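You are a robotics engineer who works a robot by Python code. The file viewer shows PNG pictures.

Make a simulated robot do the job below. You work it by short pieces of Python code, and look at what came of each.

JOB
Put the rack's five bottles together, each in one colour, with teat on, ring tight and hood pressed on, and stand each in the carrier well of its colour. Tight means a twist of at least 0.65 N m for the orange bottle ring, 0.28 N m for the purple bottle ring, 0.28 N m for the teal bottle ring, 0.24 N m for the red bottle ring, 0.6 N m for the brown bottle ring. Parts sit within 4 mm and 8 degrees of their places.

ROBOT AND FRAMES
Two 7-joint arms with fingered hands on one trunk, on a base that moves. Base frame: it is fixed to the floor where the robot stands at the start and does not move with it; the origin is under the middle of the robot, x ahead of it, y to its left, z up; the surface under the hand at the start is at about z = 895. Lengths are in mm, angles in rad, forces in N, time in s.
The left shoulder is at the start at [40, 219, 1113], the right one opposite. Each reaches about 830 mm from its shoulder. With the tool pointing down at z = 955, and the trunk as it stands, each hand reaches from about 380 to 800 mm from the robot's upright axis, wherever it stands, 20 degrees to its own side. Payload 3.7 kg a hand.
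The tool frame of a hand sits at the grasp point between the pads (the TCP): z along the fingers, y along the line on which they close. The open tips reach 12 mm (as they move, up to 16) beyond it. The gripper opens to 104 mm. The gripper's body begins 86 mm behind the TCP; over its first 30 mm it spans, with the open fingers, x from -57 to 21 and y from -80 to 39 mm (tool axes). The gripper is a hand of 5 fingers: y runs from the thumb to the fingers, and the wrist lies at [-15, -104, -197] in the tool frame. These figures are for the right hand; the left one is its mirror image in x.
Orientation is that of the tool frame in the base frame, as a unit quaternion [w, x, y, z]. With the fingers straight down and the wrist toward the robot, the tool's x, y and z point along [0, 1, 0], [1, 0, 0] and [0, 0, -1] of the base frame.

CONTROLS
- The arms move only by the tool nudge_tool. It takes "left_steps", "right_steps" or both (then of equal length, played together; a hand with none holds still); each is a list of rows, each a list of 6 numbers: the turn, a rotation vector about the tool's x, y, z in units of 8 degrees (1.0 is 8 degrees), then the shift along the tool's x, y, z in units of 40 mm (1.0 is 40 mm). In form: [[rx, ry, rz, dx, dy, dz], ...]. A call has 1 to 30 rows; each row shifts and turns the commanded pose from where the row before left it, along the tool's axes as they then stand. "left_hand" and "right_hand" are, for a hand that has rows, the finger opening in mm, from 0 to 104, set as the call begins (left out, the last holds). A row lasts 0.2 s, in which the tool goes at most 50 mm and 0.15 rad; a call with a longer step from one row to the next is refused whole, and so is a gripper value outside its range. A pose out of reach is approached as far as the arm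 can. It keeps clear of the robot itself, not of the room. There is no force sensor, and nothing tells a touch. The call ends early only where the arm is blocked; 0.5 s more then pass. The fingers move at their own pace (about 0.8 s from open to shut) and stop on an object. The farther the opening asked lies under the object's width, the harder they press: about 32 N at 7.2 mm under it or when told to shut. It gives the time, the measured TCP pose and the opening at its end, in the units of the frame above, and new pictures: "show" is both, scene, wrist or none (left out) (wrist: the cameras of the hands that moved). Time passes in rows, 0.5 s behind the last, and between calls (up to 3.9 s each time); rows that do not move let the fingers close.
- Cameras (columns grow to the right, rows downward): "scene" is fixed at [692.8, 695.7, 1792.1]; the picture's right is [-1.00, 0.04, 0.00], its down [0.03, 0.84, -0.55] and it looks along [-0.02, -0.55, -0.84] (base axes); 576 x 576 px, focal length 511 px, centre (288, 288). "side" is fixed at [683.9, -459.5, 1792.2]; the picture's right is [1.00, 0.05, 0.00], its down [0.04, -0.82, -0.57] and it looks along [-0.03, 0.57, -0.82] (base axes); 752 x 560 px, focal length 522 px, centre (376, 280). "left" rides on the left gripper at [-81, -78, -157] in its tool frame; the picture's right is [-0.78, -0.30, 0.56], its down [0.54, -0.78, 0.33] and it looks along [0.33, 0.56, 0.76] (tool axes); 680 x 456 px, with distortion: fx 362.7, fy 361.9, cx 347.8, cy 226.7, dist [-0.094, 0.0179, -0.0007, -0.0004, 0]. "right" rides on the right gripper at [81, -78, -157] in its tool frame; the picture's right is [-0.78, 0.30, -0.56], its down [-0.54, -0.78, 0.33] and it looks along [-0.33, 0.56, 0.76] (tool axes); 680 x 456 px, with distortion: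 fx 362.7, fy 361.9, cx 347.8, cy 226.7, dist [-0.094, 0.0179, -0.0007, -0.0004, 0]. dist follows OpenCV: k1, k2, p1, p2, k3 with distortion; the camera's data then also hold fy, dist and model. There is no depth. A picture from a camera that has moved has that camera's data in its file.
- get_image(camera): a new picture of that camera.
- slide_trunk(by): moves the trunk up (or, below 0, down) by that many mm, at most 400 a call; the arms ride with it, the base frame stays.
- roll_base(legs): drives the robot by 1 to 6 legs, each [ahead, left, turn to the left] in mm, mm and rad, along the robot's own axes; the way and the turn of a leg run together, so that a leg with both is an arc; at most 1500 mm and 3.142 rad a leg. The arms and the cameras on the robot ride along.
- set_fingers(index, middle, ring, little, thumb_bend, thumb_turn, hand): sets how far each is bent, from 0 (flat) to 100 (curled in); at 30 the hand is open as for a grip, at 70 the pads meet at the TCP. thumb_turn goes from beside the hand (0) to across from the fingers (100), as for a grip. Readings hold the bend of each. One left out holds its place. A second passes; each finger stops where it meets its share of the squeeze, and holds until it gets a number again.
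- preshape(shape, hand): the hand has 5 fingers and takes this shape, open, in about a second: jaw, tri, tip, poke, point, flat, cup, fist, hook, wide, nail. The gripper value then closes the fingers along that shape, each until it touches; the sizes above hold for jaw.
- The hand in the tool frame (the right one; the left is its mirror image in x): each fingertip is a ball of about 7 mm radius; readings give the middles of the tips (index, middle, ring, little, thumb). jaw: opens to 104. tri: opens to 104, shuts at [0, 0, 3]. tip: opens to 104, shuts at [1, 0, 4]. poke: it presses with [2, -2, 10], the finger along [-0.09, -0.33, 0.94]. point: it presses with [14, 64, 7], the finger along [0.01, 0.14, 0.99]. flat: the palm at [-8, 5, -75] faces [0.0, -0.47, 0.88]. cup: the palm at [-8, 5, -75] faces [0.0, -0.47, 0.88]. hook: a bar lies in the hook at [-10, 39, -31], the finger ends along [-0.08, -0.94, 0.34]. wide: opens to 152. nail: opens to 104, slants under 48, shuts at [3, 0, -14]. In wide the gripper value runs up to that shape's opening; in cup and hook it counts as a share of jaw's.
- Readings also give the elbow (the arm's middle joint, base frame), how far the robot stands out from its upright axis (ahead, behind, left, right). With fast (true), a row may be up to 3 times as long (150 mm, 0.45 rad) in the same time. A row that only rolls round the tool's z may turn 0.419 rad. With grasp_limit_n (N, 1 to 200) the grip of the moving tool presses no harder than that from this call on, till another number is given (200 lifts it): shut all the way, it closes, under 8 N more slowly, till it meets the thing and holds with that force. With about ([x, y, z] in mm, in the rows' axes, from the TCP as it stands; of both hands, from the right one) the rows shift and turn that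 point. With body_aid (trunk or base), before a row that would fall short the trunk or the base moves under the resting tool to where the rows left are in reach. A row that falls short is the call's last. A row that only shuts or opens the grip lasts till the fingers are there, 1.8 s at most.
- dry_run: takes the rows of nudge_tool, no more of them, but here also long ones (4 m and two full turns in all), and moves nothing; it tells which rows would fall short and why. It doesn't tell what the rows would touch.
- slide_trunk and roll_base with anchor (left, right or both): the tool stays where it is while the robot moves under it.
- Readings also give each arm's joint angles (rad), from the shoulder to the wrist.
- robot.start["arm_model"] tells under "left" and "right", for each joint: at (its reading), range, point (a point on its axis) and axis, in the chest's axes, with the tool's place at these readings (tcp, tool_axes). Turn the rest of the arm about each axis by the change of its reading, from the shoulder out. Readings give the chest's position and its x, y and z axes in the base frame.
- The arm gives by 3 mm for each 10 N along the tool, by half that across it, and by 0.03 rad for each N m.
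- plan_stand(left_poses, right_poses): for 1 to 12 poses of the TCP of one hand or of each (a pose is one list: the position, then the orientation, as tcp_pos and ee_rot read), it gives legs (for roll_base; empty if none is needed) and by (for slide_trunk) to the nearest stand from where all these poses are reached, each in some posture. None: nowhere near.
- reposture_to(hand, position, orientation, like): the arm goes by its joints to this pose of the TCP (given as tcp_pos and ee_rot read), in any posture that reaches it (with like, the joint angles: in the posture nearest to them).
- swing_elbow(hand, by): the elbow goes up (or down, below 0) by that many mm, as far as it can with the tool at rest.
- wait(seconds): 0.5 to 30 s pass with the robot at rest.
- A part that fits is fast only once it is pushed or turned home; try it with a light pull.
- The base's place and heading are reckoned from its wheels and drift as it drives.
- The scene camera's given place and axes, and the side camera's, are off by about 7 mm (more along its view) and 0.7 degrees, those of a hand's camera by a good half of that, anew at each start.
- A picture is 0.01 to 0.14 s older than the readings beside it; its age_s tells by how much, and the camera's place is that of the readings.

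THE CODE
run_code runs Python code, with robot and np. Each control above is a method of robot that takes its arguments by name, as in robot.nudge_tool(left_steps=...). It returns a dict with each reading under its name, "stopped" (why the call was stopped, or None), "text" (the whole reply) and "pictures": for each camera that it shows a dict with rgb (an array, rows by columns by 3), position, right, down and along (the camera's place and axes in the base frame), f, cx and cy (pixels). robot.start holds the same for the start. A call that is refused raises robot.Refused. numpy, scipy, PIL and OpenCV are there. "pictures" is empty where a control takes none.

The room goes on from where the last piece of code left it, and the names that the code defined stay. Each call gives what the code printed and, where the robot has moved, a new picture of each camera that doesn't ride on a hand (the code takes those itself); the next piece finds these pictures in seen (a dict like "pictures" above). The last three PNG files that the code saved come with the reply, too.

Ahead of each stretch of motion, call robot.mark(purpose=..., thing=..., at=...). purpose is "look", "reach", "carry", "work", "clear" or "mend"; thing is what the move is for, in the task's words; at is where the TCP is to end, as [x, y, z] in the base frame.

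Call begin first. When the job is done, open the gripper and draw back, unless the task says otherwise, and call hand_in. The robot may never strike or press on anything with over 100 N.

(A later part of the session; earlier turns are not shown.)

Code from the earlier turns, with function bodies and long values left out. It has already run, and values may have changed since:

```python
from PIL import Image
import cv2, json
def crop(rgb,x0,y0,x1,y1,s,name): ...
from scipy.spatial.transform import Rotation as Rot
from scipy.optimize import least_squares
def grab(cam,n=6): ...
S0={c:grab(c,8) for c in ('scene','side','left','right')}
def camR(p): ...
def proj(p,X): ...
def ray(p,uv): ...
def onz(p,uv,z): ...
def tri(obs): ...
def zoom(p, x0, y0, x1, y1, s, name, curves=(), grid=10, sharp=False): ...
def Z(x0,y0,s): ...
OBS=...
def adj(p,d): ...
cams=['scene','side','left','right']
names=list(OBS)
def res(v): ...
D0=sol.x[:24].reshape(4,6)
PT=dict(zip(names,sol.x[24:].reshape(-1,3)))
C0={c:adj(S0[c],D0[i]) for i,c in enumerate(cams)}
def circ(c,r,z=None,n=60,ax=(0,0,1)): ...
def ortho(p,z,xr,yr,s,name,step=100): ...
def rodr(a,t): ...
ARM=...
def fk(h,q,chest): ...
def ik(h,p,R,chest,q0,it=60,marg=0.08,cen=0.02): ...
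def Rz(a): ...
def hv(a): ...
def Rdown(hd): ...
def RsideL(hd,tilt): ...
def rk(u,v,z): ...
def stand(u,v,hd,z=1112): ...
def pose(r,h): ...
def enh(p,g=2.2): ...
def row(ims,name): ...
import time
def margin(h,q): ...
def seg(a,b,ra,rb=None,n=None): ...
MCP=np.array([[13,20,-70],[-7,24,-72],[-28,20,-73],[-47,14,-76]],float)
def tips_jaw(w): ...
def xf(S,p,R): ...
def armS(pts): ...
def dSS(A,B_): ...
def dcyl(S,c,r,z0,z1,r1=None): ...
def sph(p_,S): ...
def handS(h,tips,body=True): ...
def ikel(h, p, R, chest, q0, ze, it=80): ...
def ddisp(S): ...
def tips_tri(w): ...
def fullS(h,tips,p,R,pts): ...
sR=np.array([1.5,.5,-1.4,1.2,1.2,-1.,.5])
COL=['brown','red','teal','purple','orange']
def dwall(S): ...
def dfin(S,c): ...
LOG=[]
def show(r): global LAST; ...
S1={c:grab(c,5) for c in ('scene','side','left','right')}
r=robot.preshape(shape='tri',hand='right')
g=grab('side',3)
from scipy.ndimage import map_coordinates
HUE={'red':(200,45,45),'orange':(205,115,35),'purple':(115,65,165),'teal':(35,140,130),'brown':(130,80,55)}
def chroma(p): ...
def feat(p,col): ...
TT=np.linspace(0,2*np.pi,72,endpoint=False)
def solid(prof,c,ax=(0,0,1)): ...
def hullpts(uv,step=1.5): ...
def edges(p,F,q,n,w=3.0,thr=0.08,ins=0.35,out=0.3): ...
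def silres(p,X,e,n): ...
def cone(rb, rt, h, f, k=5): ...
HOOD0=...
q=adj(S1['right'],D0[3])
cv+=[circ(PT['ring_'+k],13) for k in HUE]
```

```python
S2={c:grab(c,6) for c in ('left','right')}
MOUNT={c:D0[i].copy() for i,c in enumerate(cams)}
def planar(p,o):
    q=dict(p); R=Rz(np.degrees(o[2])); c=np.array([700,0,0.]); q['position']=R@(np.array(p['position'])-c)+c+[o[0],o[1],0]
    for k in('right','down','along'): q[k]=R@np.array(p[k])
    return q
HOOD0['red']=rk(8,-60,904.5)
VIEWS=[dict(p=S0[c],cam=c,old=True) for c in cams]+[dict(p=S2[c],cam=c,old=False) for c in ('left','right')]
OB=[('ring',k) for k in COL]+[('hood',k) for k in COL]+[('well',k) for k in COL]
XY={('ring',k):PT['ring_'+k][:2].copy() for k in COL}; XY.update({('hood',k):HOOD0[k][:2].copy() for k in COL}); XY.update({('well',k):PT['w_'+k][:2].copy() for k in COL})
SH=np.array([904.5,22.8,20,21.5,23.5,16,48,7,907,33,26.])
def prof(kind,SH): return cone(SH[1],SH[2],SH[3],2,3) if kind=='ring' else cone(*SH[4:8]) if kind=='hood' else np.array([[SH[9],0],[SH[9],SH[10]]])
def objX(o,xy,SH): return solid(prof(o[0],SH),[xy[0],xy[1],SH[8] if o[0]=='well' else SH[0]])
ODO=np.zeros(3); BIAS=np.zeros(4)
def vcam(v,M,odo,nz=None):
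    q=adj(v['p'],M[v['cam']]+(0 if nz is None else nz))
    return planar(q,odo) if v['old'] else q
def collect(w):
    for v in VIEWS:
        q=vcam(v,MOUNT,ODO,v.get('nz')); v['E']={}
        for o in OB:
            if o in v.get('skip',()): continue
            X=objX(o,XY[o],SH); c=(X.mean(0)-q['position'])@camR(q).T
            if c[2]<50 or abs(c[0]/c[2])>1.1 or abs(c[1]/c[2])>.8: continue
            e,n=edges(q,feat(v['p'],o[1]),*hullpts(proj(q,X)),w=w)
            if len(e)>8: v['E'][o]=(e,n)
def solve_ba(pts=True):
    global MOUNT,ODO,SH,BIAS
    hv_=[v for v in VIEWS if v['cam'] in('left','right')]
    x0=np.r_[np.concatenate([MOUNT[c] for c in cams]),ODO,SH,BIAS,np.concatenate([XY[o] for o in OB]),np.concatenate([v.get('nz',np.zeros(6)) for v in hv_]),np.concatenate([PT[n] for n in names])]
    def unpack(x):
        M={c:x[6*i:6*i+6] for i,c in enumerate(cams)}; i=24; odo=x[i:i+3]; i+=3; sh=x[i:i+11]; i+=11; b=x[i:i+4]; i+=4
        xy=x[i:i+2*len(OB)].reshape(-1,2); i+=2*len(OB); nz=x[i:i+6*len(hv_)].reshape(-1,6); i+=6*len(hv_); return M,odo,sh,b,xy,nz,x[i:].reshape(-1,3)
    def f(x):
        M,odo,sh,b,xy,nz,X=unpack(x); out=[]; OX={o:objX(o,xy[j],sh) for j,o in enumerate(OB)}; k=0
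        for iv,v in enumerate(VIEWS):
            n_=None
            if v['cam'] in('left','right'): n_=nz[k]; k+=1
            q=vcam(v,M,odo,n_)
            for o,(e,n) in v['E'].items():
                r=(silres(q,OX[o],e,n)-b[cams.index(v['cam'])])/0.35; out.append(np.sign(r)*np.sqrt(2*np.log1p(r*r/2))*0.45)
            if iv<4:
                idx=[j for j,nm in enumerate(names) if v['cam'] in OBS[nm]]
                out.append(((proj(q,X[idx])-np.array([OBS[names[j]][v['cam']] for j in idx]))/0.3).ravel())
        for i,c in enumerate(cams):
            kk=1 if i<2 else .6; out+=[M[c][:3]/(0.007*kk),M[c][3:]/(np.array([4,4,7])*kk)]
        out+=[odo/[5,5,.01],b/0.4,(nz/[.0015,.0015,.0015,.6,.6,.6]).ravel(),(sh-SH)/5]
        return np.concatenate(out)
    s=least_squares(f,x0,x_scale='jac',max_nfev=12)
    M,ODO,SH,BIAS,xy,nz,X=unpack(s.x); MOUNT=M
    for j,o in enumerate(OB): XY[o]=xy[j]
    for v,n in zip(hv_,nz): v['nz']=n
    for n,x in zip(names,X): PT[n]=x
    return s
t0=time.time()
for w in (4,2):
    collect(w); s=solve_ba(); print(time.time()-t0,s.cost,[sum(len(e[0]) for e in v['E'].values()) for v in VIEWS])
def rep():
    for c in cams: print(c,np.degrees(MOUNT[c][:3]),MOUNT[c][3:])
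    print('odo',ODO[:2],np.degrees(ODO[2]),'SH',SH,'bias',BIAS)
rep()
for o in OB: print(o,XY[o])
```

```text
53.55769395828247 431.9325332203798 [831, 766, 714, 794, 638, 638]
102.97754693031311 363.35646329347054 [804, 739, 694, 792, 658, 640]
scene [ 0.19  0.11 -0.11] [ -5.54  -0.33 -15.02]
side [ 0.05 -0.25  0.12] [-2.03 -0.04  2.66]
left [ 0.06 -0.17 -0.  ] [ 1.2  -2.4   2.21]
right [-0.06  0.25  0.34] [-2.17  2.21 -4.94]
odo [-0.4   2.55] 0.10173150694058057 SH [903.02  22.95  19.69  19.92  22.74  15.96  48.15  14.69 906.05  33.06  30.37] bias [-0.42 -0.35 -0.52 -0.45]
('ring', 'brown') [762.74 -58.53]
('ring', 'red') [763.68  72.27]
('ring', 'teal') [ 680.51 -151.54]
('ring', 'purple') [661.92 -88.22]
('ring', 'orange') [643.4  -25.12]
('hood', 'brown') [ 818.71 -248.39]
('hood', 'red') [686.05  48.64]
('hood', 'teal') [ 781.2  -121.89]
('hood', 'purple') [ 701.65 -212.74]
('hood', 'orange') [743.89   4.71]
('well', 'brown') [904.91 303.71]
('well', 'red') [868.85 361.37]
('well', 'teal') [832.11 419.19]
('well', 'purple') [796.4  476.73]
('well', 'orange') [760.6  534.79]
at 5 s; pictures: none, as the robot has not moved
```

```python
for n in ('T0','T1','T2','T4','T5','peg_gray','peg_red','peg_brown','rk_np','rk_nm','w_brown','w_red','w_teal','w_orange'): print(n,PT[n])
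ev=np.r_[XY[('hood','brown')]-XY[('hood','orange')],0]; print(np.linalg.norm(ev)/4); ev/=np.linalg.norm(ev); eu=np.array([-ev[1],ev[0],0]); print(np.degrees(np.arctan2(eu[1],eu[0])))
O=np.r_[(XY[('ring','orange')]+XY[('hood','orange')])/2,0]
BOT={k:rk(116.3,65.8*(4-i),0) for i,k in enumerate(COL)}; print(BOT)
def quat(R): x,y,z,w=Rot.from_matrix(R).as_quat(); return [float(w),float(x),float(y),float(z)]
def chest(r=None):
    r=r or LAST; return (np.array(r['chest position']),Rot.from_matrix(np.array(r['chest axes']).T).as_matrix())
tgt=BOT['brown']+[-8,0,1085]
q,e,pts=ikel('right',tgt,Rdown(16.4),chest(),sR,1230); print(q,e,pts[3])
robot.mark(purpose='reach',thing='brown bottle',at=list(BOT['brown']+[0,0,989]))
r=robot.reposture_to(hand='right',position=list(tgt),orientation=quat(Rdown(16.4)),like=list(q)); show(r)
CMD={'right':(tgt.copy(),Rdown(16.4))}
```

```text
T0 [641.21  28.26 934.58]
T1 [693.14 -10.59 935.29]
T2 [711.59 -73.41 935.84]
T4 [ 749.09 -199.95  935.08]
T5 [ 767.65 -262.04  935.03]
peg_gray [ 730.48 -136.57  927.21]
peg_red [ 799.76 -184.47  930.78]
peg_brown [ 717.92 -277.05  934.72]
rk_np [592.37  50.16 901.  ]
rk_nm [ 700.52 -316.92  902.39]
w_brown [904.28 303.55 928.87]
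w_red [868.38 362.03 929.12]
w_teal [832.15 419.17 929.59]
w_orange [760.32 536.03 930.01]
65.98151172307972
16.469098190075517
{'brown': array([ 879.79, -229.64,    0.  ]), 'red': array([ 861.14, -166.53,    0.  ]), 'teal': array([ 842.48, -103.43,    0.  ]), 'purple': array([823.83, -40.33,   0.  ]), 'orange': array([805.17,  22.77,   0.  ])}
[ 1.56  0.42 -1.3   0.85  1.24 -1.13  0.24] 3.096062554333139e-13 [ 514.56 -396.82 1230.  ]
t 10.3 stopped None
  left [579.2, 250.1, 1342.3] [0.0, 0.671, 0.742, -0.001] w 103.4 q [-0.316, 2.279, 0.85, 1.587, 1.957, -1.346, 0.541] el [220.4, 360.7, 1434.3]
  right [871.6, -227.8, 1085.5] [-0.001, 0.599, 0.801, 0.001] w 102.1 q [1.52, 0.422, -1.201, 0.869, 1.159, -1.169, 0.234] el [512.0, -396.7, 1222.2]
  base [141.1, -98.3, 0.1] chest [147.5, -97.8, 1227.6] [-464.0, 7.0]
at 10 s; pictures: scene, side
```

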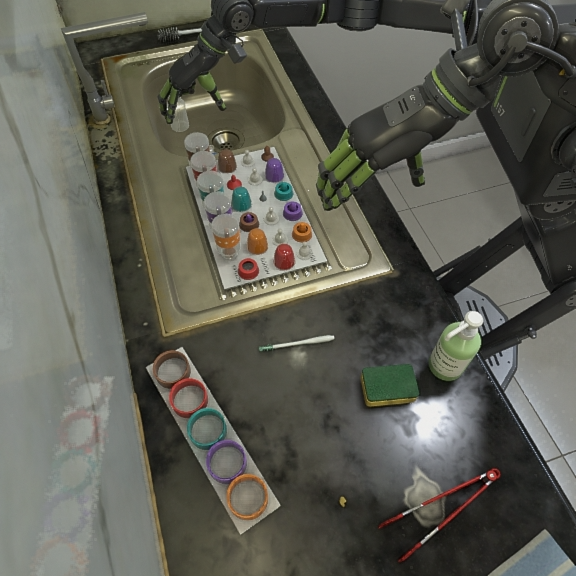

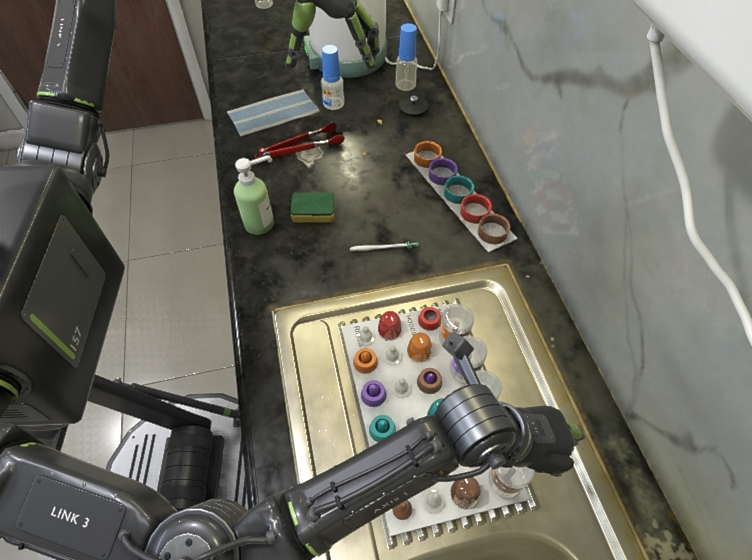

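```python
def cal(p,cam): return adj(p,MOUNT[cam])
def G(cam,n=4):
    p=grab(cam,n); q=cal(p,cam); q['raw']=p; q['cam']=cam; return q
def tipsW(h,r=None):
    r=r or LAST; p,R=pose(r,h); return np.array(r[h+'_fingertips'])@R.T+p
def tipc(q,h,r=None,rad=7): return [(circ(t,rad,ax=t-q['position'],n=24),(255,0,0)) for t in tipsW(h,r)]
def hullc(q,X,col=(0,255,0)):
    i=cv2.convexHull(proj(q,X).astype(np.float32),returnPoints=False)[:,0]; return (X[np.r_[i,i[0]]],col)
g=G('right',6); S3={'right':g}
cv=[hullc(g,objX(o,XY[o],SH)) for o in OB if o[0]!='well']+[circ(BOT[k],27.5,999) for k in COL]+tipc(g,'right')
zoom(g,0,0,680,456,2,'a.png',cv,grid=50)
gs=G('scene',6); S3['scene']=gs
zoom(gs,150,60,240,160,10,'b.png',tipc(gs,'right')+[circ(BOT[k],27.5,999) for k in COL])
zoom(gs,300,130,440,220,8,'c.png',tipc(gs,'left'))
```

```text
at 10 s; pictures: a.png, b.png, c.png
```

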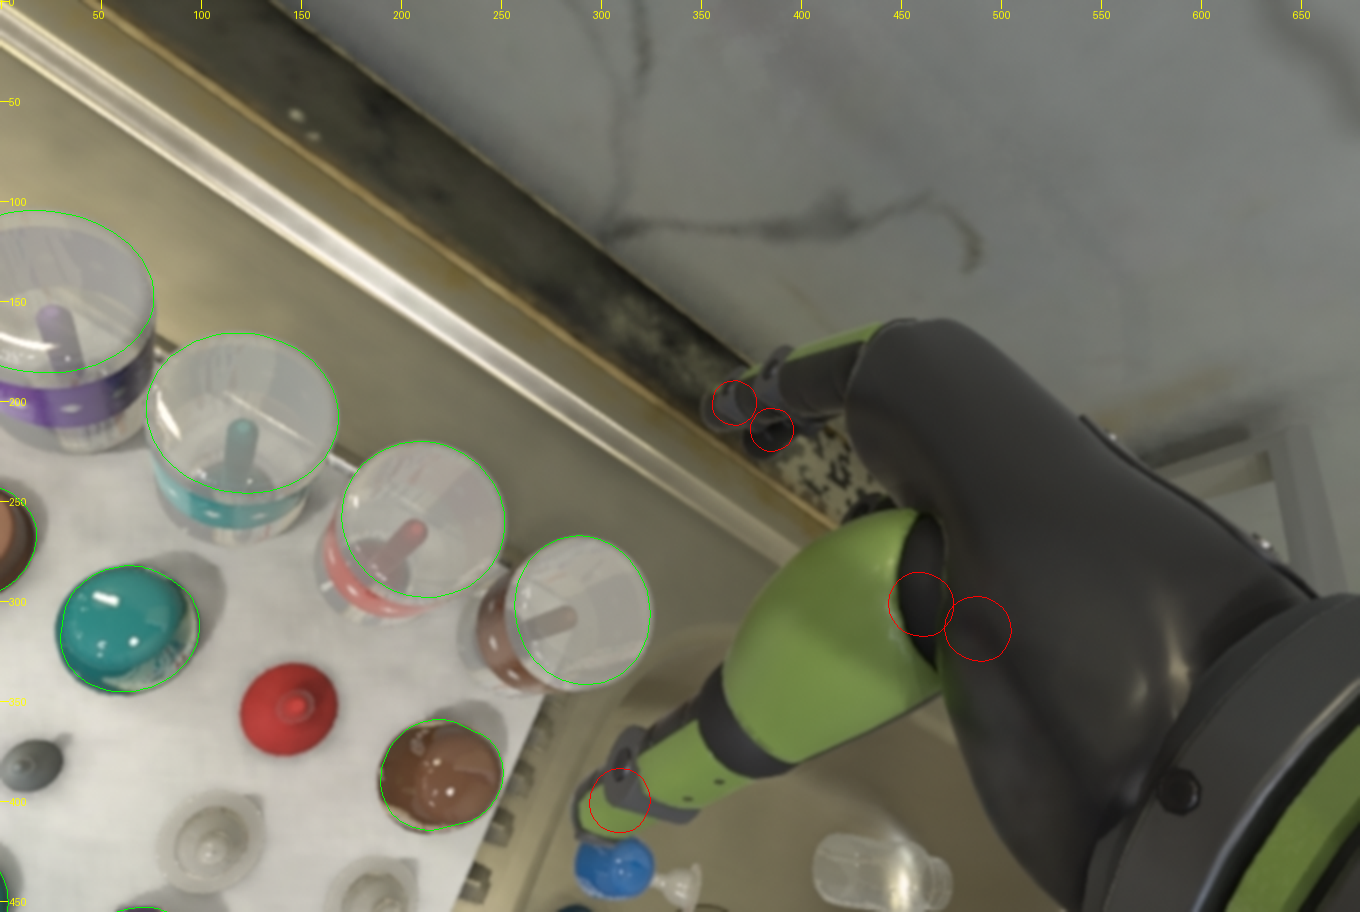

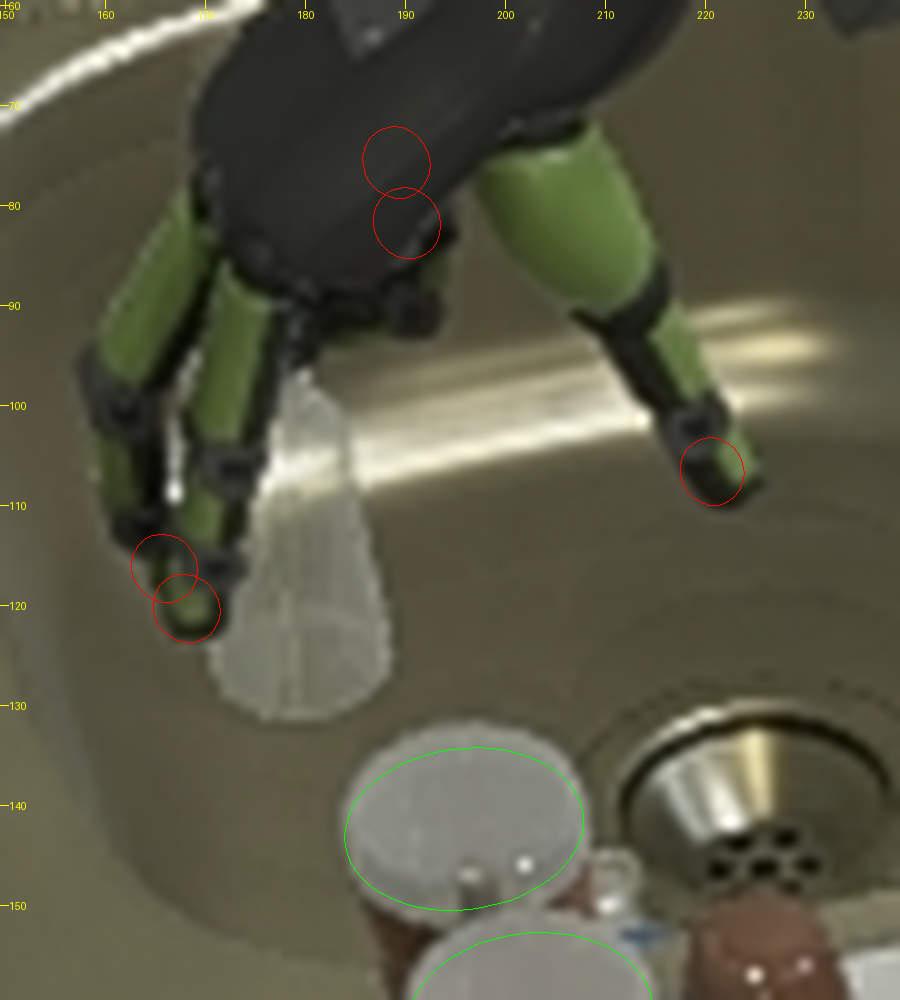

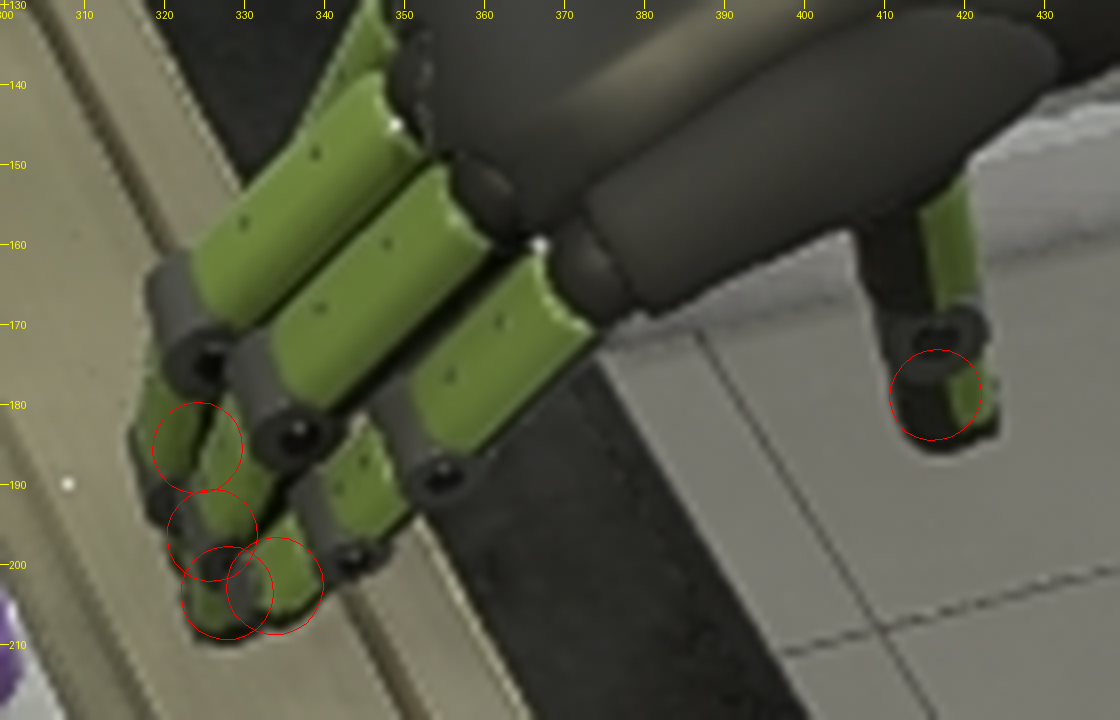

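```python
FO=[np.array([[14,20,-72],[11,50,-36],[9,58,-11],[7.7,57.7,3.5]]),np.array([[-7,27,-76],[-8,64,-42],[-9,64,-12],[-8.9,59.5,5]]),np.array([[4,-22,-84],[2,-42,-42],[1,-55,-10],[0.4,-58.7,2.5]])]
FC=[np.array([[-28,21,-73],[-28,26,-28],[-27,-3,-27],[-26.5,-7.3,-48.8]]),np.array([[-47,13,-78],[-44,18,-36],[-40,-7,-35],[-37.2,-8.6,-54.4]])]
def triS(h,w,body=True):
    S=[]
    for i,F in enumerate(FO):
        F=F.copy(); dy=(102-w)/2*(1 if i==2 else -1); F[:,1]+=dy*np.array([0,.5,.87,1]); F[:,2]+=(102-w)/102*np.array([0,10,2,0])*(1 if i<2 else 0)
        rr=[10.5,9,8,7.5] if i<2 else [16,11,8.5,8]
        for j in range(3): S.append(seg(F[j],F[j+1],rr[j],rr[j+1],5))
    for F in FC:
        for j in range(3): S.append(seg(F[j],F[j+1],9,9,5))
    if body:
        for i in range(4): S.append(seg(MCP[i]+[-1.5*(1.5-i),-4,-6],[2-11.5*i,-42,-115],14,20,5))
        S+=[seg([-15,-55,-132],[-15,-72,-154],36),seg([20,-77,-160],[87,-89,-172],7,n=6),np.array([[86,-87,-169,20]]),np.array([[-15,-104,-197,48]])]
    S=np.vstack(S)
    if h=='left': S[:,0]*=-1
    return S
p,R=pose(LAST,'right'); zoom(gs,150,20,260,130,9,'b.png',sph(gs,xf(triS('right',102),p,R)))
def dwells(S):
    # distance to the well walls (rings r 29.5..33, up to z 934)
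    d=1e9
    for k in COL:
        rad=np.linalg.norm(S[:,:2]-XY[('well',k)],axis=1); d=min(d,(np.hypot(np.maximum(np.abs(rad-31.3)-1.8,0),np.maximum(S[:,2]-934,0))-S[:,3]).min())
    return d
for t in (25,30,35,40):
  for h in (48,52,56):
    pw=np.r_[XY[('well','red')],906+h]
    SL=xf(triS('left',54),np.array([0,0,h]),RsideL(-90,t))
    print(t,h,'wells',round(dwells(xf(triS('left',68),pw,RsideL(-25,t)))),'ring/hood r',round(dcyl(SL,[0,0],24,80,140)),[(hd,round(dSS(SL,xf(triS('right',52),np.array([0,0,99.]),Rdown(hd))))) for hd in range(180,-1,-15)])
```

```text
25 48 wells -9 ring/hood r 13 [(180, 18), (165, 14), (150, 11), (135, 9), (120, 11), (105, 11), (90, 6), (75, 3), (60, 4), (45, 5), (30, 7), (15, 9), (0, 13)]
25 52 wells -8 ring/hood r 11 [(180, 14), (165, 11), (150, 7), (135, 6), (120, 8), (105, 8), (90, 5), (75, 1), (60, 1), (45, 3), (30, 3), (15, 6), (0, 10)]
25 56 wells -4 ring/hood r 9 [(180, 11), (165, 7), (150, 4), (135, 3), (120, 6), (105, 6), (90, 3), (75, -1), (60, -2), (45, 1), (30, 1), (15, 3), (0, 6)]
30 48 wells -8 ring/hood r 11 [(180, 15), (165, 11), (150, 6), (135, 5), (120, 7), (105, 6), (90, 2), (75, -1), (60, -1), (45, 1), (30, 2), (15, 5), (0, 10)]
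30 52 wells -4 ring/hood r 10 [(180, 12), (165, 8), (150, 4), (135, 2), (120, 5), (105, 4), (90, 0), (75, -3), (60, -3), (45, -1), (30, 0), (15, 2), (0, 7)]
30 56 wells 0 ring/hood r 8 [(180, 9), (165, 5), (150, 1), (135, 0), (120, 3), (105, 2), (90, -1), (75, -4), (60, -5), (45, -3), (30, -3), (15, 0), (0, 4)]
35 48 wells -3 ring/hood r 10 [(180, 13), (165, 7), (150, 2), (135, 0), (120, 3), (105, 0), (90, -4), (75, -5), (60, -5), (45, -2), (30, -2), (15, 2), (0, 7)]
35 52 wells 1 ring/hood r 8 [(180, 10), (165, 4), (150, 0), (135, -2), (120, 1), (105, -2), (90, -6), (75, -7), (60, -7), (45, -4), (30, -4), (15, -1), (0, 4)]
35 56 wells 5 ring/hood r 6 [(180, 7), (165, 1), (150, -3), (135, -4), (120, -1), (105, -3), (90, -6), (75, -9), (60, -9), (45, -6), (30, -5), (15, -3), (0, 1)]
40 48 wells 2 ring/hood r 8 [(180, 7), (165, 4), (150, -2), (135, -4), (120, -2), (105, -7), (90, -10), (75, -10), (60, -9), (45, -7), (30, -7), (15, -2), (0, 3)]
40 52 wells 6 ring/hood r 6 [(180, 4), (165, 1), (150, -4), (135, -6), (120, -4), (105, -8), (90, -11), (75, -11), (60, -11), (45, -8), (30, -8), (15, -5), (0, 1)]
40 56 wells 10 ring/hood r 5 [(180, 1), (165, -2), (150, -6), (135, -7), (120, -5), (105, -9), (90, -12), (75, -12), (60, -13), (45, -10), (30, -9), (15, -7), (0, -1)]
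at 10 s; pictures: b.png
```

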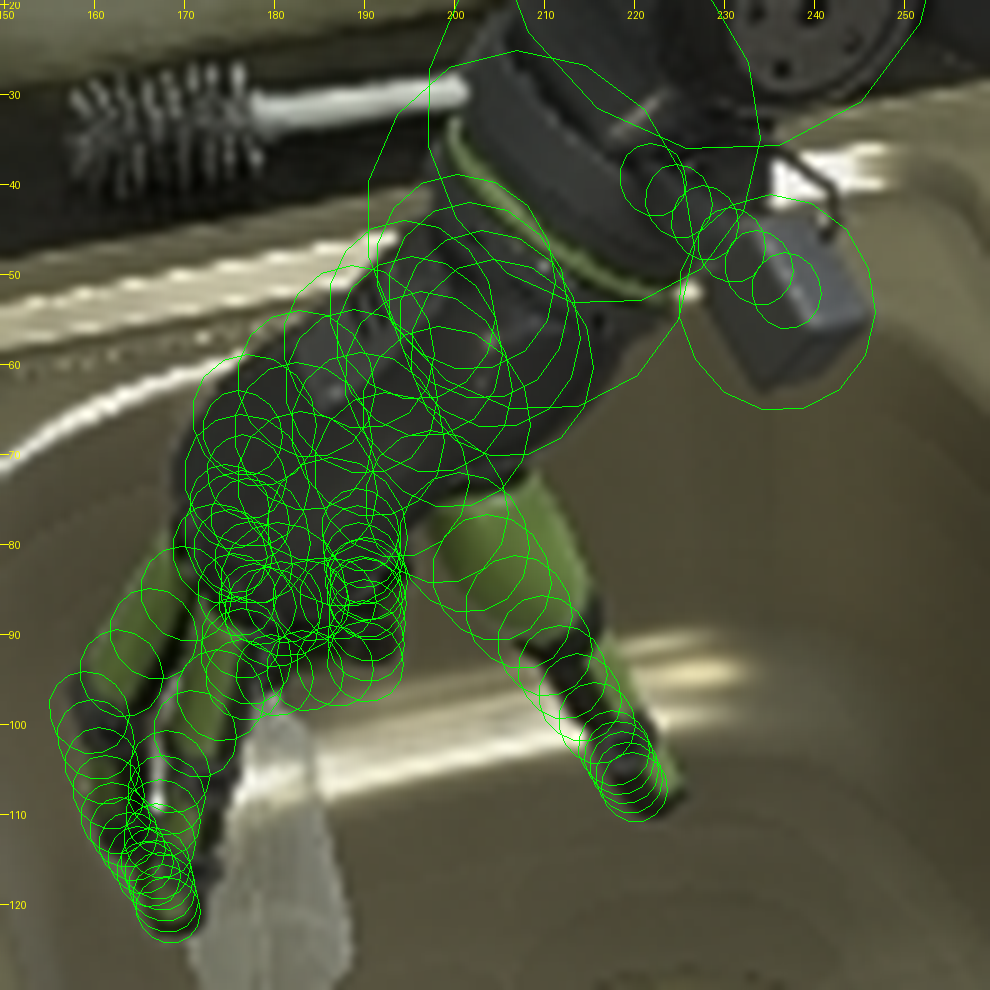

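```python
FO[0]=np.array([[14,20,-72],[11,46,-36],[9,56,-11],[7.7,57.7,3.5]])
FC=[np.array([[-28,21,-73],[-28,22,-32],[-27,-5,-31],[-26.5,-7.3,-48.8]]),np.array([[-47,13,-78],[-44,15,-40],[-40,-8,-38],[-37.2,-8.6,-54.4]])]
CH=chest()
def ikfree(h,p,R,ch,q0,ze):
    m=ARM[h]
    def f(q):
        pp,RR,pts,_=fk(h,q,ch); return np.r_[(p-pp),300*Rot.from_matrix(R@RR.T).as_rotvec(),0.3*(pts[3,2]-ze)]
    s=least_squares(f,q0,method='lm'); pp,RR,pts,_=fk(h,s.x,ch); return s.x,np.linalg.norm(s.fun[:6]),pts
for n in ('brown','red','teal','purple'):
  for t in (32,36,40):
    s=''
    for hd in (-15,-28):
        p=np.r_[XY[('well',n)],906+50]
        q,e,pts=ikfree('left',p,RsideL(hd,t),CH,np.array([1.35,.6,-1.8,.8,.4,-.5,2.7]),1175)
        s+=f' | hd{hd} q4 {q[3]:.2f} w {q[4:]} el {pts[3].round()} d {ddisp(armS(pts)):.0f} e{e:.0f}'
    print(n,t,s)
site=np.array([530,100,1030.])
for hl in (-90,-105,-120,-135):
  for ze in (1170,1200,1230):
    q,e,pts=ikfree('left',site+[0,0,50],RsideL(hl,35),CH,np.array([1.3,1.3,-1.5,2,2.2,-.6,.4]),ze)
    print(hl,q,round(e),pts[3].round(),round(ddisp(np.vstack([armS(pts),xf(triS('left',55),site+[0,0,50],RsideL(hl,35))]))))
```

```text
brown 32  | hd-15 q4 0.69 w [ 0.46 -0.53  2.99] el [ 444.  262. 1175.] d 42 e0 | hd-28 q4 0.63 w [ 0.33 -0.22  3.04] el [ 437.  275. 1175.] d 37 e0
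brown 36  | hd-15 q4 0.66 w [ 0.59 -0.55  2.76] el [ 446.  260. 1175.] d 43 e0 | hd-28 q4 0.62 w [ 0.7  -0.25  2.56] el [ 438.  275. 1175.] d 38 e0
brown 40  | hd-15 q4 0.62 w [ 0.72 -0.57  2.55] el [ 448.  254. 1175.] d 45 e0 | hd-28 q4 0.59 w [ 0.93 -0.31  2.22] el [ 440.  271. 1175.] d 39 e0
red 32  | hd-15 q4 0.87 w [ 0.3  -0.53  2.96] el [ 408.  319. 1175.] d 22 e0 | hd-28 q4 0.78 w [ 0.19 -0.2   3.  ] el [ 402.  327. 1175.] d 21 e0
red 36  | hd-15 q4 0.85 w [ 0.44 -0.55  2.74] el [ 410.  317. 1175.] d 25 e0 | hd-28 q4 0.77 w [ 0.59 -0.24  2.5 ] el [ 402.  326. 1175.] d 23 e0
red 40  | hd-15 q4 0.83 w [ 0.57 -0.59  2.54] el [ 412.  314. 1175.] d 29 e0 | hd-28 q4 0.76 w [ 0.82 -0.3   2.17] el [ 404.  324. 1175.] d 26 e0
teal 32  | hd-15 q4 0.96 w [ 0.22 -0.46  2.95] el [ 371.  358. 1175.] d 16 e0 | hd-28 q4 0.83 w [ 0.02 -0.12  3.07] el [ 368.  360. 1175.] d 22 e0
teal 36  | hd-15 q4 0.95 w [ 0.39 -0.49  2.7 ] el [ 373.  357. 1175.] d 20 e0 | hd-28 q4 0.83 w [ 0.68 -0.16  2.32] el [ 368.  360. 1175.] d 24 e0
teal 40  | hd-15 q4 0.93 w [ 0.53 -0.53  2.49] el [ 375.  354. 1175.] d 23 e0 | hd-28 q4 0.82 w [ 0.94 -0.25  1.98] el [ 370.  359. 1175.] d 26 e0
purple 32  | hd-15 q4 0.97 w [ 0.18 -0.36  2.93] el [ 338.  383. 1175.] d 25 e0 | hd-28 q4 0.79 w [1.29 0.04 1.77] el [ 343.  380. 1175.] d 33 e0
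purple 36  | hd-15 q4 0.96 w [ 0.4  -0.39  2.63] el [ 339.  383. 1175.] d 27 e0 | hd-28 q4 0.80 w [ 1.51 -0.07  1.45] el [ 342.  381. 1175.] d 36 e0
purple 40  | hd-15 q4 0.95 w [ 0.57 -0.44  2.38] el [ 342.  381. 1175.] d 30 e0 | hd-28 q4 0.80 w [ 1.41 -0.18  1.46] el [ 343.  380. 1175.] d 37 e0
-90 [ 0.5   1.37 -0.59  2.23  1.66 -0.55  0.86] 0 [ 183.  435. 1170.] 48
-90 [ 0.94  1.43 -1.08  2.23  1.73 -0.44  0.83] 0 [ 186.  439. 1200.] 52
-90 [ 1.71  1.44 -1.9   2.23  1.82 -0.34  0.77] 0 [ 191.  440. 1230.] 52
-105 [ 0.83  1.3  -0.89  2.03  2.12 -0.73  0.32] 0 [ 215.  431. 1170.] 46
-105 [ 1.2   1.34 -1.31  2.03  2.26 -0.64  0.22] 0 [ 218.  435. 1200.] 56
-105 [ 1.65  1.35 -1.82  2.03  2.43 -0.56  0.09] 0 [ 222.  436. 1230.] 60
-120 [ 1.07  1.18 -1.09  1.83  2.34 -0.98  0.03] 0 [ 258.  421. 1170.] 45
-120 [ 1.33  1.21 -1.43  1.83  2.47 -0.9  -0.07] 0 [ 260.  425. 1200.] 58
-120 [ 1.62  1.21 -1.78  1.83  2.62 -0.84 -0.19] 0 [ 264.  425. 1230.] 68
-135 [ 1.2   1.04 -1.2   1.62  2.43 -1.24 -0.16] 0 [ 304.  402. 1170.] 43
-135 [ 1.4   1.06 -1.48  1.62  2.56 -1.17 -0.25] 0 [ 306.  406. 1200.] 61
-135 [ 1.61  1.05 -1.77  1.62  2.7  -1.12 -0.36] 0 [ 309.  406. 1230.] 77
at 10 s; pictures: none, as the robot has not moved
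```

```python
TILT=36; HG=50.; RG=13.
def Rbot(psi,el):
    a=hv(psi)*np.cos(np.radians(el))+[0,0,np.sin(np.radians(el))]; k=np.cross([0,0,1],a); n=np.linalg.norm(k)
    return Rot.from_rotvec(k/n*np.arctan2(n,a[2])).as_matrix()
FLIP=np.diag([1,-1,-1.])
def ho(x):
    c=x[:3]; Rb=Rbot(x[3],x[4]); a=Rb[:,2]
    return (c+RG*a,Rb@FLIP@Rdown(x[5])),(c+HG*a,Rb@RsideL(x[6],TILT))
# finger clearance by relative roll
for rr in range(0,360,20):
    (pr,Rr),(pl_,Rl_)=ho(np.array([0,0,0,0,89.99,rr,0.]))
    print(rr,round(np.degrees(np.arctan2(Rr[1,1],Rr[0,1]))),round(dSS(xf(triS('right',56),pr,Rr),xf(triS('left',56),pl_,Rl_))),round(dSS(xf(triS('right',76),pr,Rr),xf(triS('left',76),pl_,Rl_))),end=' | ')
def interp(A,B_,t):
    rv=Rot.from_matrix(A[1].T@B_[1]).as_rotvec(); return A[0]+(B_[0]-A[0])*t,A[1]@Rot.from_rotvec(rv*t).as_matrix()
def track(h,poses,q,ch,ze=1210,kz=0.3):
    Q=[];err=0;m=ARM[h];lo=m['rg'][:,0]+.05;hi=m['rg'][:,1]-.05
    for p,R in poses:
        for it in range(4):
            pp,RR,pts,axs=fk(h,q,ch); e=np.r_[(p-pp)/300,Rot.from_matrix(R@RR.T).as_rotvec()]
            J=np.r_[np.cross(axs,pp-pts).T/300,axs.T]; Jp=J.T@np.linalg.inv(J@J.T+1e-4*np.eye(6))
            je=np.r_[np.cross(axs[:3],pts[3]-pts[:3])[:,2],np.zeros(4)]/300
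            q=np.clip(q+Jp@e+(np.eye(7)-Jp@J)@(je*kz*(ze-pts[3,2])/300),lo,hi)
        pp,RR,pts,axs=fk(h,q,ch); err=max(err,np.linalg.norm(p-pp),300*np.linalg.norm(Rot.from_matrix(R@RR.T).as_rotvec())); Q.append(q)
    return np.array(Q),err,pts
SITE=np.array([530,100,1030.]); HL=-120
qLs=ikfree('left',SITE+[0,0,HG],RsideL(HL,TILT),CH,np.array([1.3,1.2,-1.4,1.8,2.4,-.9,0]),1200)[0]
Rl0=(BOT['teal']+[0,0,1085],Rdown(16.4)); qRl=ikfree('right',*Rl0,CH,sR,1220)[0]
def chestd(S):
    l=(S[:,:3]-CH[0])@CH[1]; d=np.linalg.norm(np.maximum(np.abs(l-[20,0,-100])-[160,170,200],0),axis=1)-S[:,3]; return d.min()
def hocost(x,verb=False):
    Rp,Lp=ho(x); n=10
    QR,eR,ptR=track('right',[interp(Rl0,Rp,t) for t in np.linspace(0,1,n+1)[1:]],qRl,CH)
    QL,eL,ptL=track('left',[interp((SITE+[0,0,HG],RsideL(HL,TILT)),Lp,t) for t in np.linspace(0,1,n+1)[1:]],qLs,CH)
    SR=np.vstack([xf(triS('right',66),*Rp),armS(ptR)[-8:]]); SL=np.vstack([xf(triS('left',66),*Lp),armS(ptL)[-8:]])
    d=dSS(SR,SL); S=np.vstack([SR,SL]); zmin=(S[:,2]-S[:,3]).min(); dc=chestd(S); dd=ddisp(S)
    tr=np.abs(np.diff(np.vstack([qRl,QR]),axis=0)).sum(0); tl=np.abs(np.diff(np.vstack([qLs,QL]),axis=0)).sum(0); w=np.array([1,1,1,1,.6,.6,.4])
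    mg=min(min(margin('right',q) for q in QR),min(margin('left',q) for q in QL))
    c=w@tr+w@tl+.2*(eR+eL)+.5*max(0,8-d)+.1*max(0,1040-zmin)+.1*max(0,50-dc)+.1*max(0,50-dd)+10*max(0,.3-mg)+max(0,.35-abs(QR[:,5]).min())*3
    if verb: print(x,'c',round(c,2),'d',round(d),'zmin',round(zmin),'chest',round(dc),'disp',round(dd),'mg',round(mg,2),'\n   R',QR[-1],'L',QL[-1])
    return c
from scipy.optimize import minimize
rng=np.random.default_rng(0); t0=time.time(); cand=[]
for i in range(500):
    x=np.array([rng.uniform(560,720),rng.uniform(-120,80),rng.uniform(1090,1200),rng.uniform(0,110),rng.uniform(-40,40),rng.uniform(-180,180),rng.uniform(-150,-50)]); cand.append((hocost(x),x))
cand.sort(key=lambda a:a[0]); print(time.time()-t0)
for c,x in cand[:6]: hocost(x,True)
```

```text
0 0 14 9 | 20 -20 15 10 | 40 -40 17 15 | 60 -60 15 18 | 80 -80 9 10 | 100 -100 10 10 | 120 -120 16 19 | 140 -140 17 15 | 160 -160 14 9 | 180 -180 12 7 | 200 160 12 7 | 220 140 13 11 | 240 120 10 13 | 260 100 9 8 | 280 80 7 7 | 300 60 10 13 | 320 40 18 21 | 340 20 15 11 | 41.18669319152832
[ 603.3   -44.87 1193.48   38.7    -5.51  -72.54  -52.38] c 6.16 d 13 zmin 1123 chest 101 disp 131 mg 0.35 
   R [ 1.71  0.71 -1.44  2.16  1.27 -0.86 -1.76] L [ 1.69  0.77 -1.59  1.53  2.51 -1.07  2.11]
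[ 663.37    2.27 1098.11   27.1     5.95  -38.09  -50.8 ] c 7.31 d 8 zmin 1034 chest 113 disp 147 mg 0.48 
   R [ 1.69  0.35 -1.84  2.    0.47 -1.06 -1.34] L [ 1.64  0.47 -1.64  0.93  2.33 -1.46  1.77]
[ 674.61  -39.64 1143.69   14.86   17.53  -69.95  -73.64] c 7.34 d 12 zmin 1057 chest 110 disp 189 mg 0.41 
   R [ 1.64  0.59 -1.9   2.1  -0.24 -0.84 -0.37] L [ 1.67  0.3  -1.54  0.74  2.32 -1.51  1.46]
[ 648.07   21.42 1160.76    3.65   35.17  -14.93  -79.58] c 7.55 d 9 zmin 1093 chest 71 disp 183 mg 0.24 
   R [ 1.74 -0.05 -2.    1.85  0.15 -1.74 -0.93] L [ 1.73  0.51 -1.42  1.06  2.1  -1.5   1.36]
[ 560.41    0.28 1173.15   19.95  -20.57 -104.97  -71.58] c 8.0 d 9 zmin 1089 chest 59 disp 100 mg 0.08 
   R [ 1.58  0.57 -1.45  2.3   0.61 -0.89 -0.25] L [ 1.58  0.69 -1.64  1.26  2.78 -1.51  1.83]
[ 633.66  -18.51 1176.86   10.2     6.3  -109.    -69.19] c 8.57 d 9 zmin 1042 chest 89 disp 208 mg 0.2 
   R [ 1.54  0.58 -1.8   2.19 -0.53 -0.97  0.42] L [ 1.71  0.27 -1.49  0.67  2.29 -1.81  1.61]
at 10 s; pictures: none, as the robot has not moved
```

```python
best=[]
for c,x in cand[:3]:
    x=x.copy(); sc_=np.array([20,20,15,8,6,10,8.])
    for i in range(350):
        y=x+sc_*rng.normal(size=7)*(1 if i<200 else .4); cy=hocost(y)
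        if cy<c: x,c=y,cy
    best.append((c,x)); hocost(x,True)
```

```text
[ 547.41   66.66 1173.48   40.72   -1.33  -66.25  -56.85] c 4.84 d 13 zmin 1104 chest 55 disp 114 mg 0.31 
   R [ 1.7   0.3  -1.51  2.14  0.88 -1.06 -1.44] L [ 1.65  1.16 -1.6   1.73  2.56 -1.09  1.86]
[ 547.44   82.4  1160.64   38.7    15.7   -80.86  -72.19] c 4.93 d 10 zmin 1105 chest 52 disp 106 mg 0.3 
   R [ 1.74  0.3  -1.84  2.19  0.05 -0.84 -0.67] L [ 1.59  1.23 -1.56  1.76  2.56 -0.97  1.46]
[ 549.46   85.   1202.65   39.31    3.09  -66.3   -59.79] c 4.87 d 14 zmin 1137 chest 51 disp 133 mg 0.33 
   R [ 1.71  0.24 -1.46  2.1   0.81 -1.09 -1.4 ] L [ 1.69  1.17 -1.53  1.68  2.53 -1.18  1.85]
at 10 s; pictures: none, as the robot has not moved
```

```python
def plan(h,wps,T=0.4,start=None):
    """wps: (p,R,v[,w]); returns poses at 0.2 s, corners rounded by a T s box filter"""
    P_=[start or CMD[h]]; ts=[0.]
    for wp in wps:
        p=np.array(wp[0],float); R=wp[1] if wp[1] is not None else P_[-1][1]; v=wp[2]; w=wp[3] if len(wp)>3 else 0.68
        ang=np.linalg.norm(Rot.from_matrix(P_[-1][1].T@R).as_rotvec())
        ts.append(ts[-1]+max(np.linalg.norm(p-P_[-1][0])/v,ang/w,1e-3)); P_.append((p,R))
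    return smooth(P_,np.array(ts),T)
def smooth(P_,ts,T,n=None):
    n=n or int(np.ceil((ts[-1]+T)/0.2-1e-6)); ts=ts*(n*0.2-T)/ts[-1]; out=[]
    def at(t):
        t=min(max(t,0),ts[-1]); i=min(np.searchsorted(ts,t,side='right')-1,len(ts)-2); return interp(P_[i],P_[i+1],(t-ts[i])/(ts[i+1]-ts[i]))
    for k in range(1,n+1):
        S=[at(k*0.2-d) for d in (np.linspace(0,T,9) if T>0 else [0])]
        out.append((np.mean([s[0] for s in S],0),Rot.from_matrix(np.array([s[1] for s in S])).mean().as_matrix()))
    out[-1]=P_[-1]; return out
def torows(cur,poses):
    rows=[]
    for p,R in poses:
        rows.append([float(a) for a in np.r_[np.degrees(Rot.from_matrix(cur[1].T@R).as_rotvec())/8,cur[1].T@(p-cur[0])/40]]); cur=(p,R)
    return rows
def err(h,r=None):
    p,R=pose(r or LAST,h); return p-CMD[h][0],Rot.from_matrix(R@CMD[h][1].T).as_rotvec()
def brief(r,hs):
    LOG.append(r); global LAST; LAST=r
    for h in hs:
        e,a=err(h,r); print(f"t{r['t']} {h[0].upper()} tcp {r[h+'_tcp_pos']} err {e.round(1)} mrad {(a*1e3).round()} w {r[h+'_grip_width']} q {np.round(r[h+'_joint angles'],2)} el {np.round(r[h+'_elbow'])} z{r['chest position'][2]}",('STOP '+str(r['stopped'])) if r['stopped'] else '')
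class Stop(Exception): pass
def go(right=None,left=None,rw=None,lw=None,lim=None,dry=False,quiet=False):
    D={h:list(P_) for h,P_ in (('right',right),('left',left)) if P_ is not None}
    n=max(len(v) for v in D.values())
    for h in D: D[h]+= [D[h][-1] if D[h] else CMD[h]]*(n-len(D[h]))
    if dry:
        kw={h+'_steps':torows(CMD[h],D[h][::int(np.ceil(n/29))]+[D[h][-1]] if n>30 else D[h]) for h in D}
        r=robot.dry_run(**kw); print(r['text']); return r
    k=int(np.ceil(n/30)); m=int(np.ceil(n/k))
    for i in range(0,n,m):
        kw={h+'_steps':torows(CMD[h],D[h][i:i+m]) for h in D}
        if i==0:
            if rw is not None: kw['right_hand']=float(rw)
            if lw is not None: kw['left_hand']=float(lw)
            if lim is not None: kw['grasp_limit_n']=lim
        r=robot.nudge_tool(**kw)
        for h in D: CMD[h]=D[h][i:i+m][-1]
        if not quiet or r['stopped']: brief(r,list(D))
        else: LOG.append(r); globals()['LAST']=r
        if r['stopped']: print(r['text'][:600]); raise Stop(r['stopped'])
    return r
def grip(h,w,lim=None,n=1):
    r=go(**{h:[CMD[h]]*n,h[0]+'w':w},lim=lim); print('   tips',r[h+'_fingertips'][0],r[h+'_fingertips'][1],r[h+'_fingertips'][4],r[h+'_bend']); return r
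RB=Rdown(16.4)
pg=BOT['brown']+[0,0,989]+RB[:,0]*0.6
r=go(right=plan('right',[(pg+[0,0,35],RB,140),(pg,RB,80)]),rw=76); print(r['right_fingertips'])
g=G('right',4); zoom(g,150,100,550,456,3,'a.png',[circ(BOT[k],28.2,998) for k in COL]+tipc(g,'right'),grid=50)
```

```text
t11.9 R tcp [879.0, -228.2, 987.7] err [-0.6  0.9 -1.3] mrad [ 3.  0. -2.] w 78.0 q [ 1.38  0.4  -1.26  0.81  1.14 -0.99  0.23] el [ 513. -388. 1178.] z1228.2 
[[8.7, 45.4, 4.0], [-9.4, 44.6, 4.2], [-24.7, -7.3, -54.7], [-36.8, -8.3, -60.7], [0.0, -45.7, 2.9]]
at 12 s; pictures: scene, side, a.png
```

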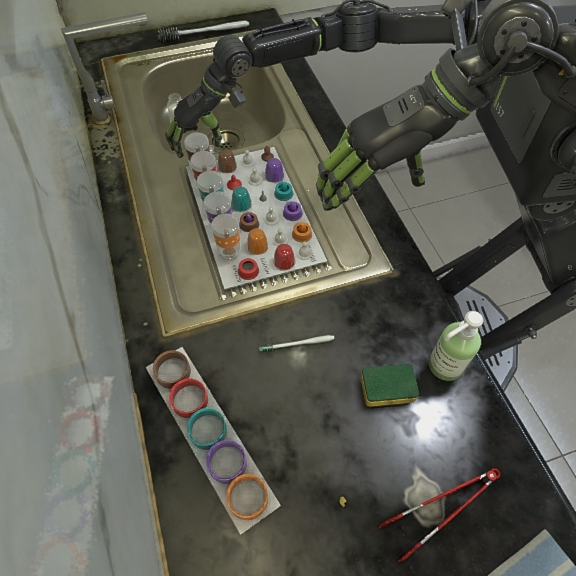

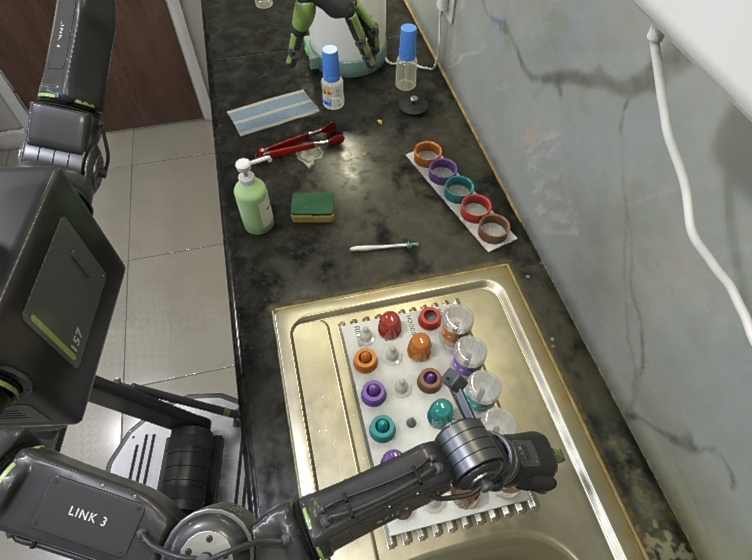

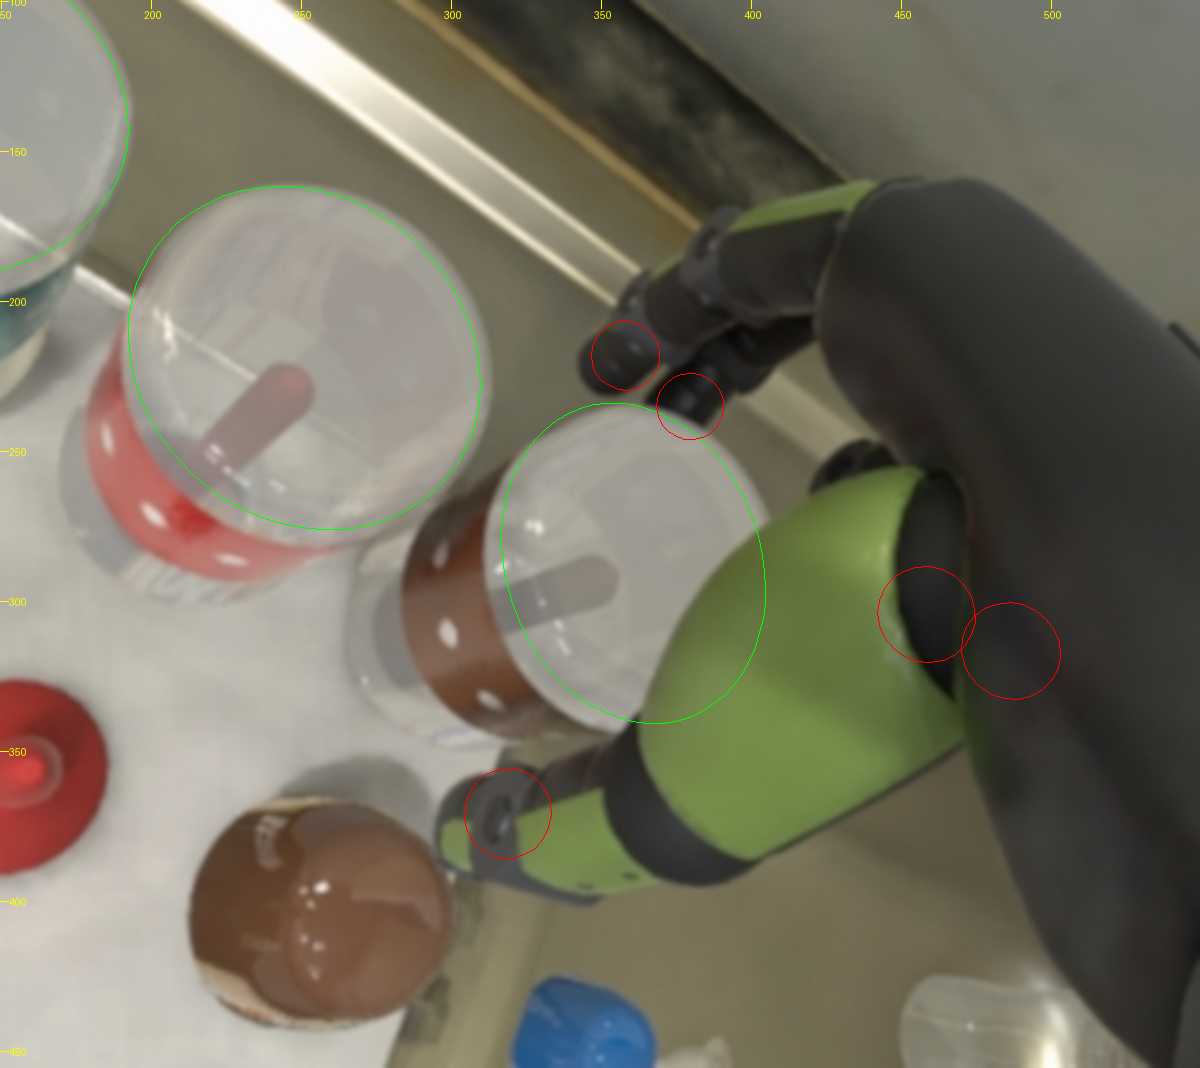

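```python
r=grip('right',46,lim=24)
g1=G('right',3)
robot.mark(purpose='carry',thing='brown bottle',at=[590,40,1140])
r=go(right=plan('right',[(CMD['right'][0]+[0,0,20],RB,70),(CMD['right'][0]+[0,0,115],RB,150)])); print(r['right_fingertips'])
g=G('right',4); row([zoom(g1,250,150,470,400,3,None,tipc(g1,'right',LOG[-2]),grid=50),zoom(g,250,150,470,400,3,None,tipc(g,'right'),grid=50)],'a.png')
gs=G('scene',4); zoom(gs,140,40,260,180,8,'b.png')
```

```text
t13.2 R tcp [879.0, -228.1, 987.9] err [-0.6  1.  -1.1] mrad [ 3.  0. -2.] w 44.1 q [ 1.38  0.4  -1.26  0.81  1.14 -0.99  0.23] el [ 513. -388. 1178.] z1228.2 
   tips [9.4, 27.5, 4.7] [-9.6, 31.1, 4.1] [0.0, -33.0, 3.6] [54.0, 52.0, 99.0, 99.0, 55.0, 100.0]
t15.1 R tcp [878.1, -228.9, 1105.9] err [-1.5  0.2  1.9] mrad [ 3.  0. -2.] w 47.1 q [ 1.57  0.38 -1.19  0.78  1.18 -1.2   0.19] el [ 515. -385. 1237.] z1228.2 
[[7.8, 27.5, 4.3], [-9.6, 31.1, 4.1], [-24.7, -4.7, -61.6], [-36.0, -7.2, -67.9], [0.4, -35.6, 2.8]]
at 15 s; pictures: scene, side, a.png, b.png
```

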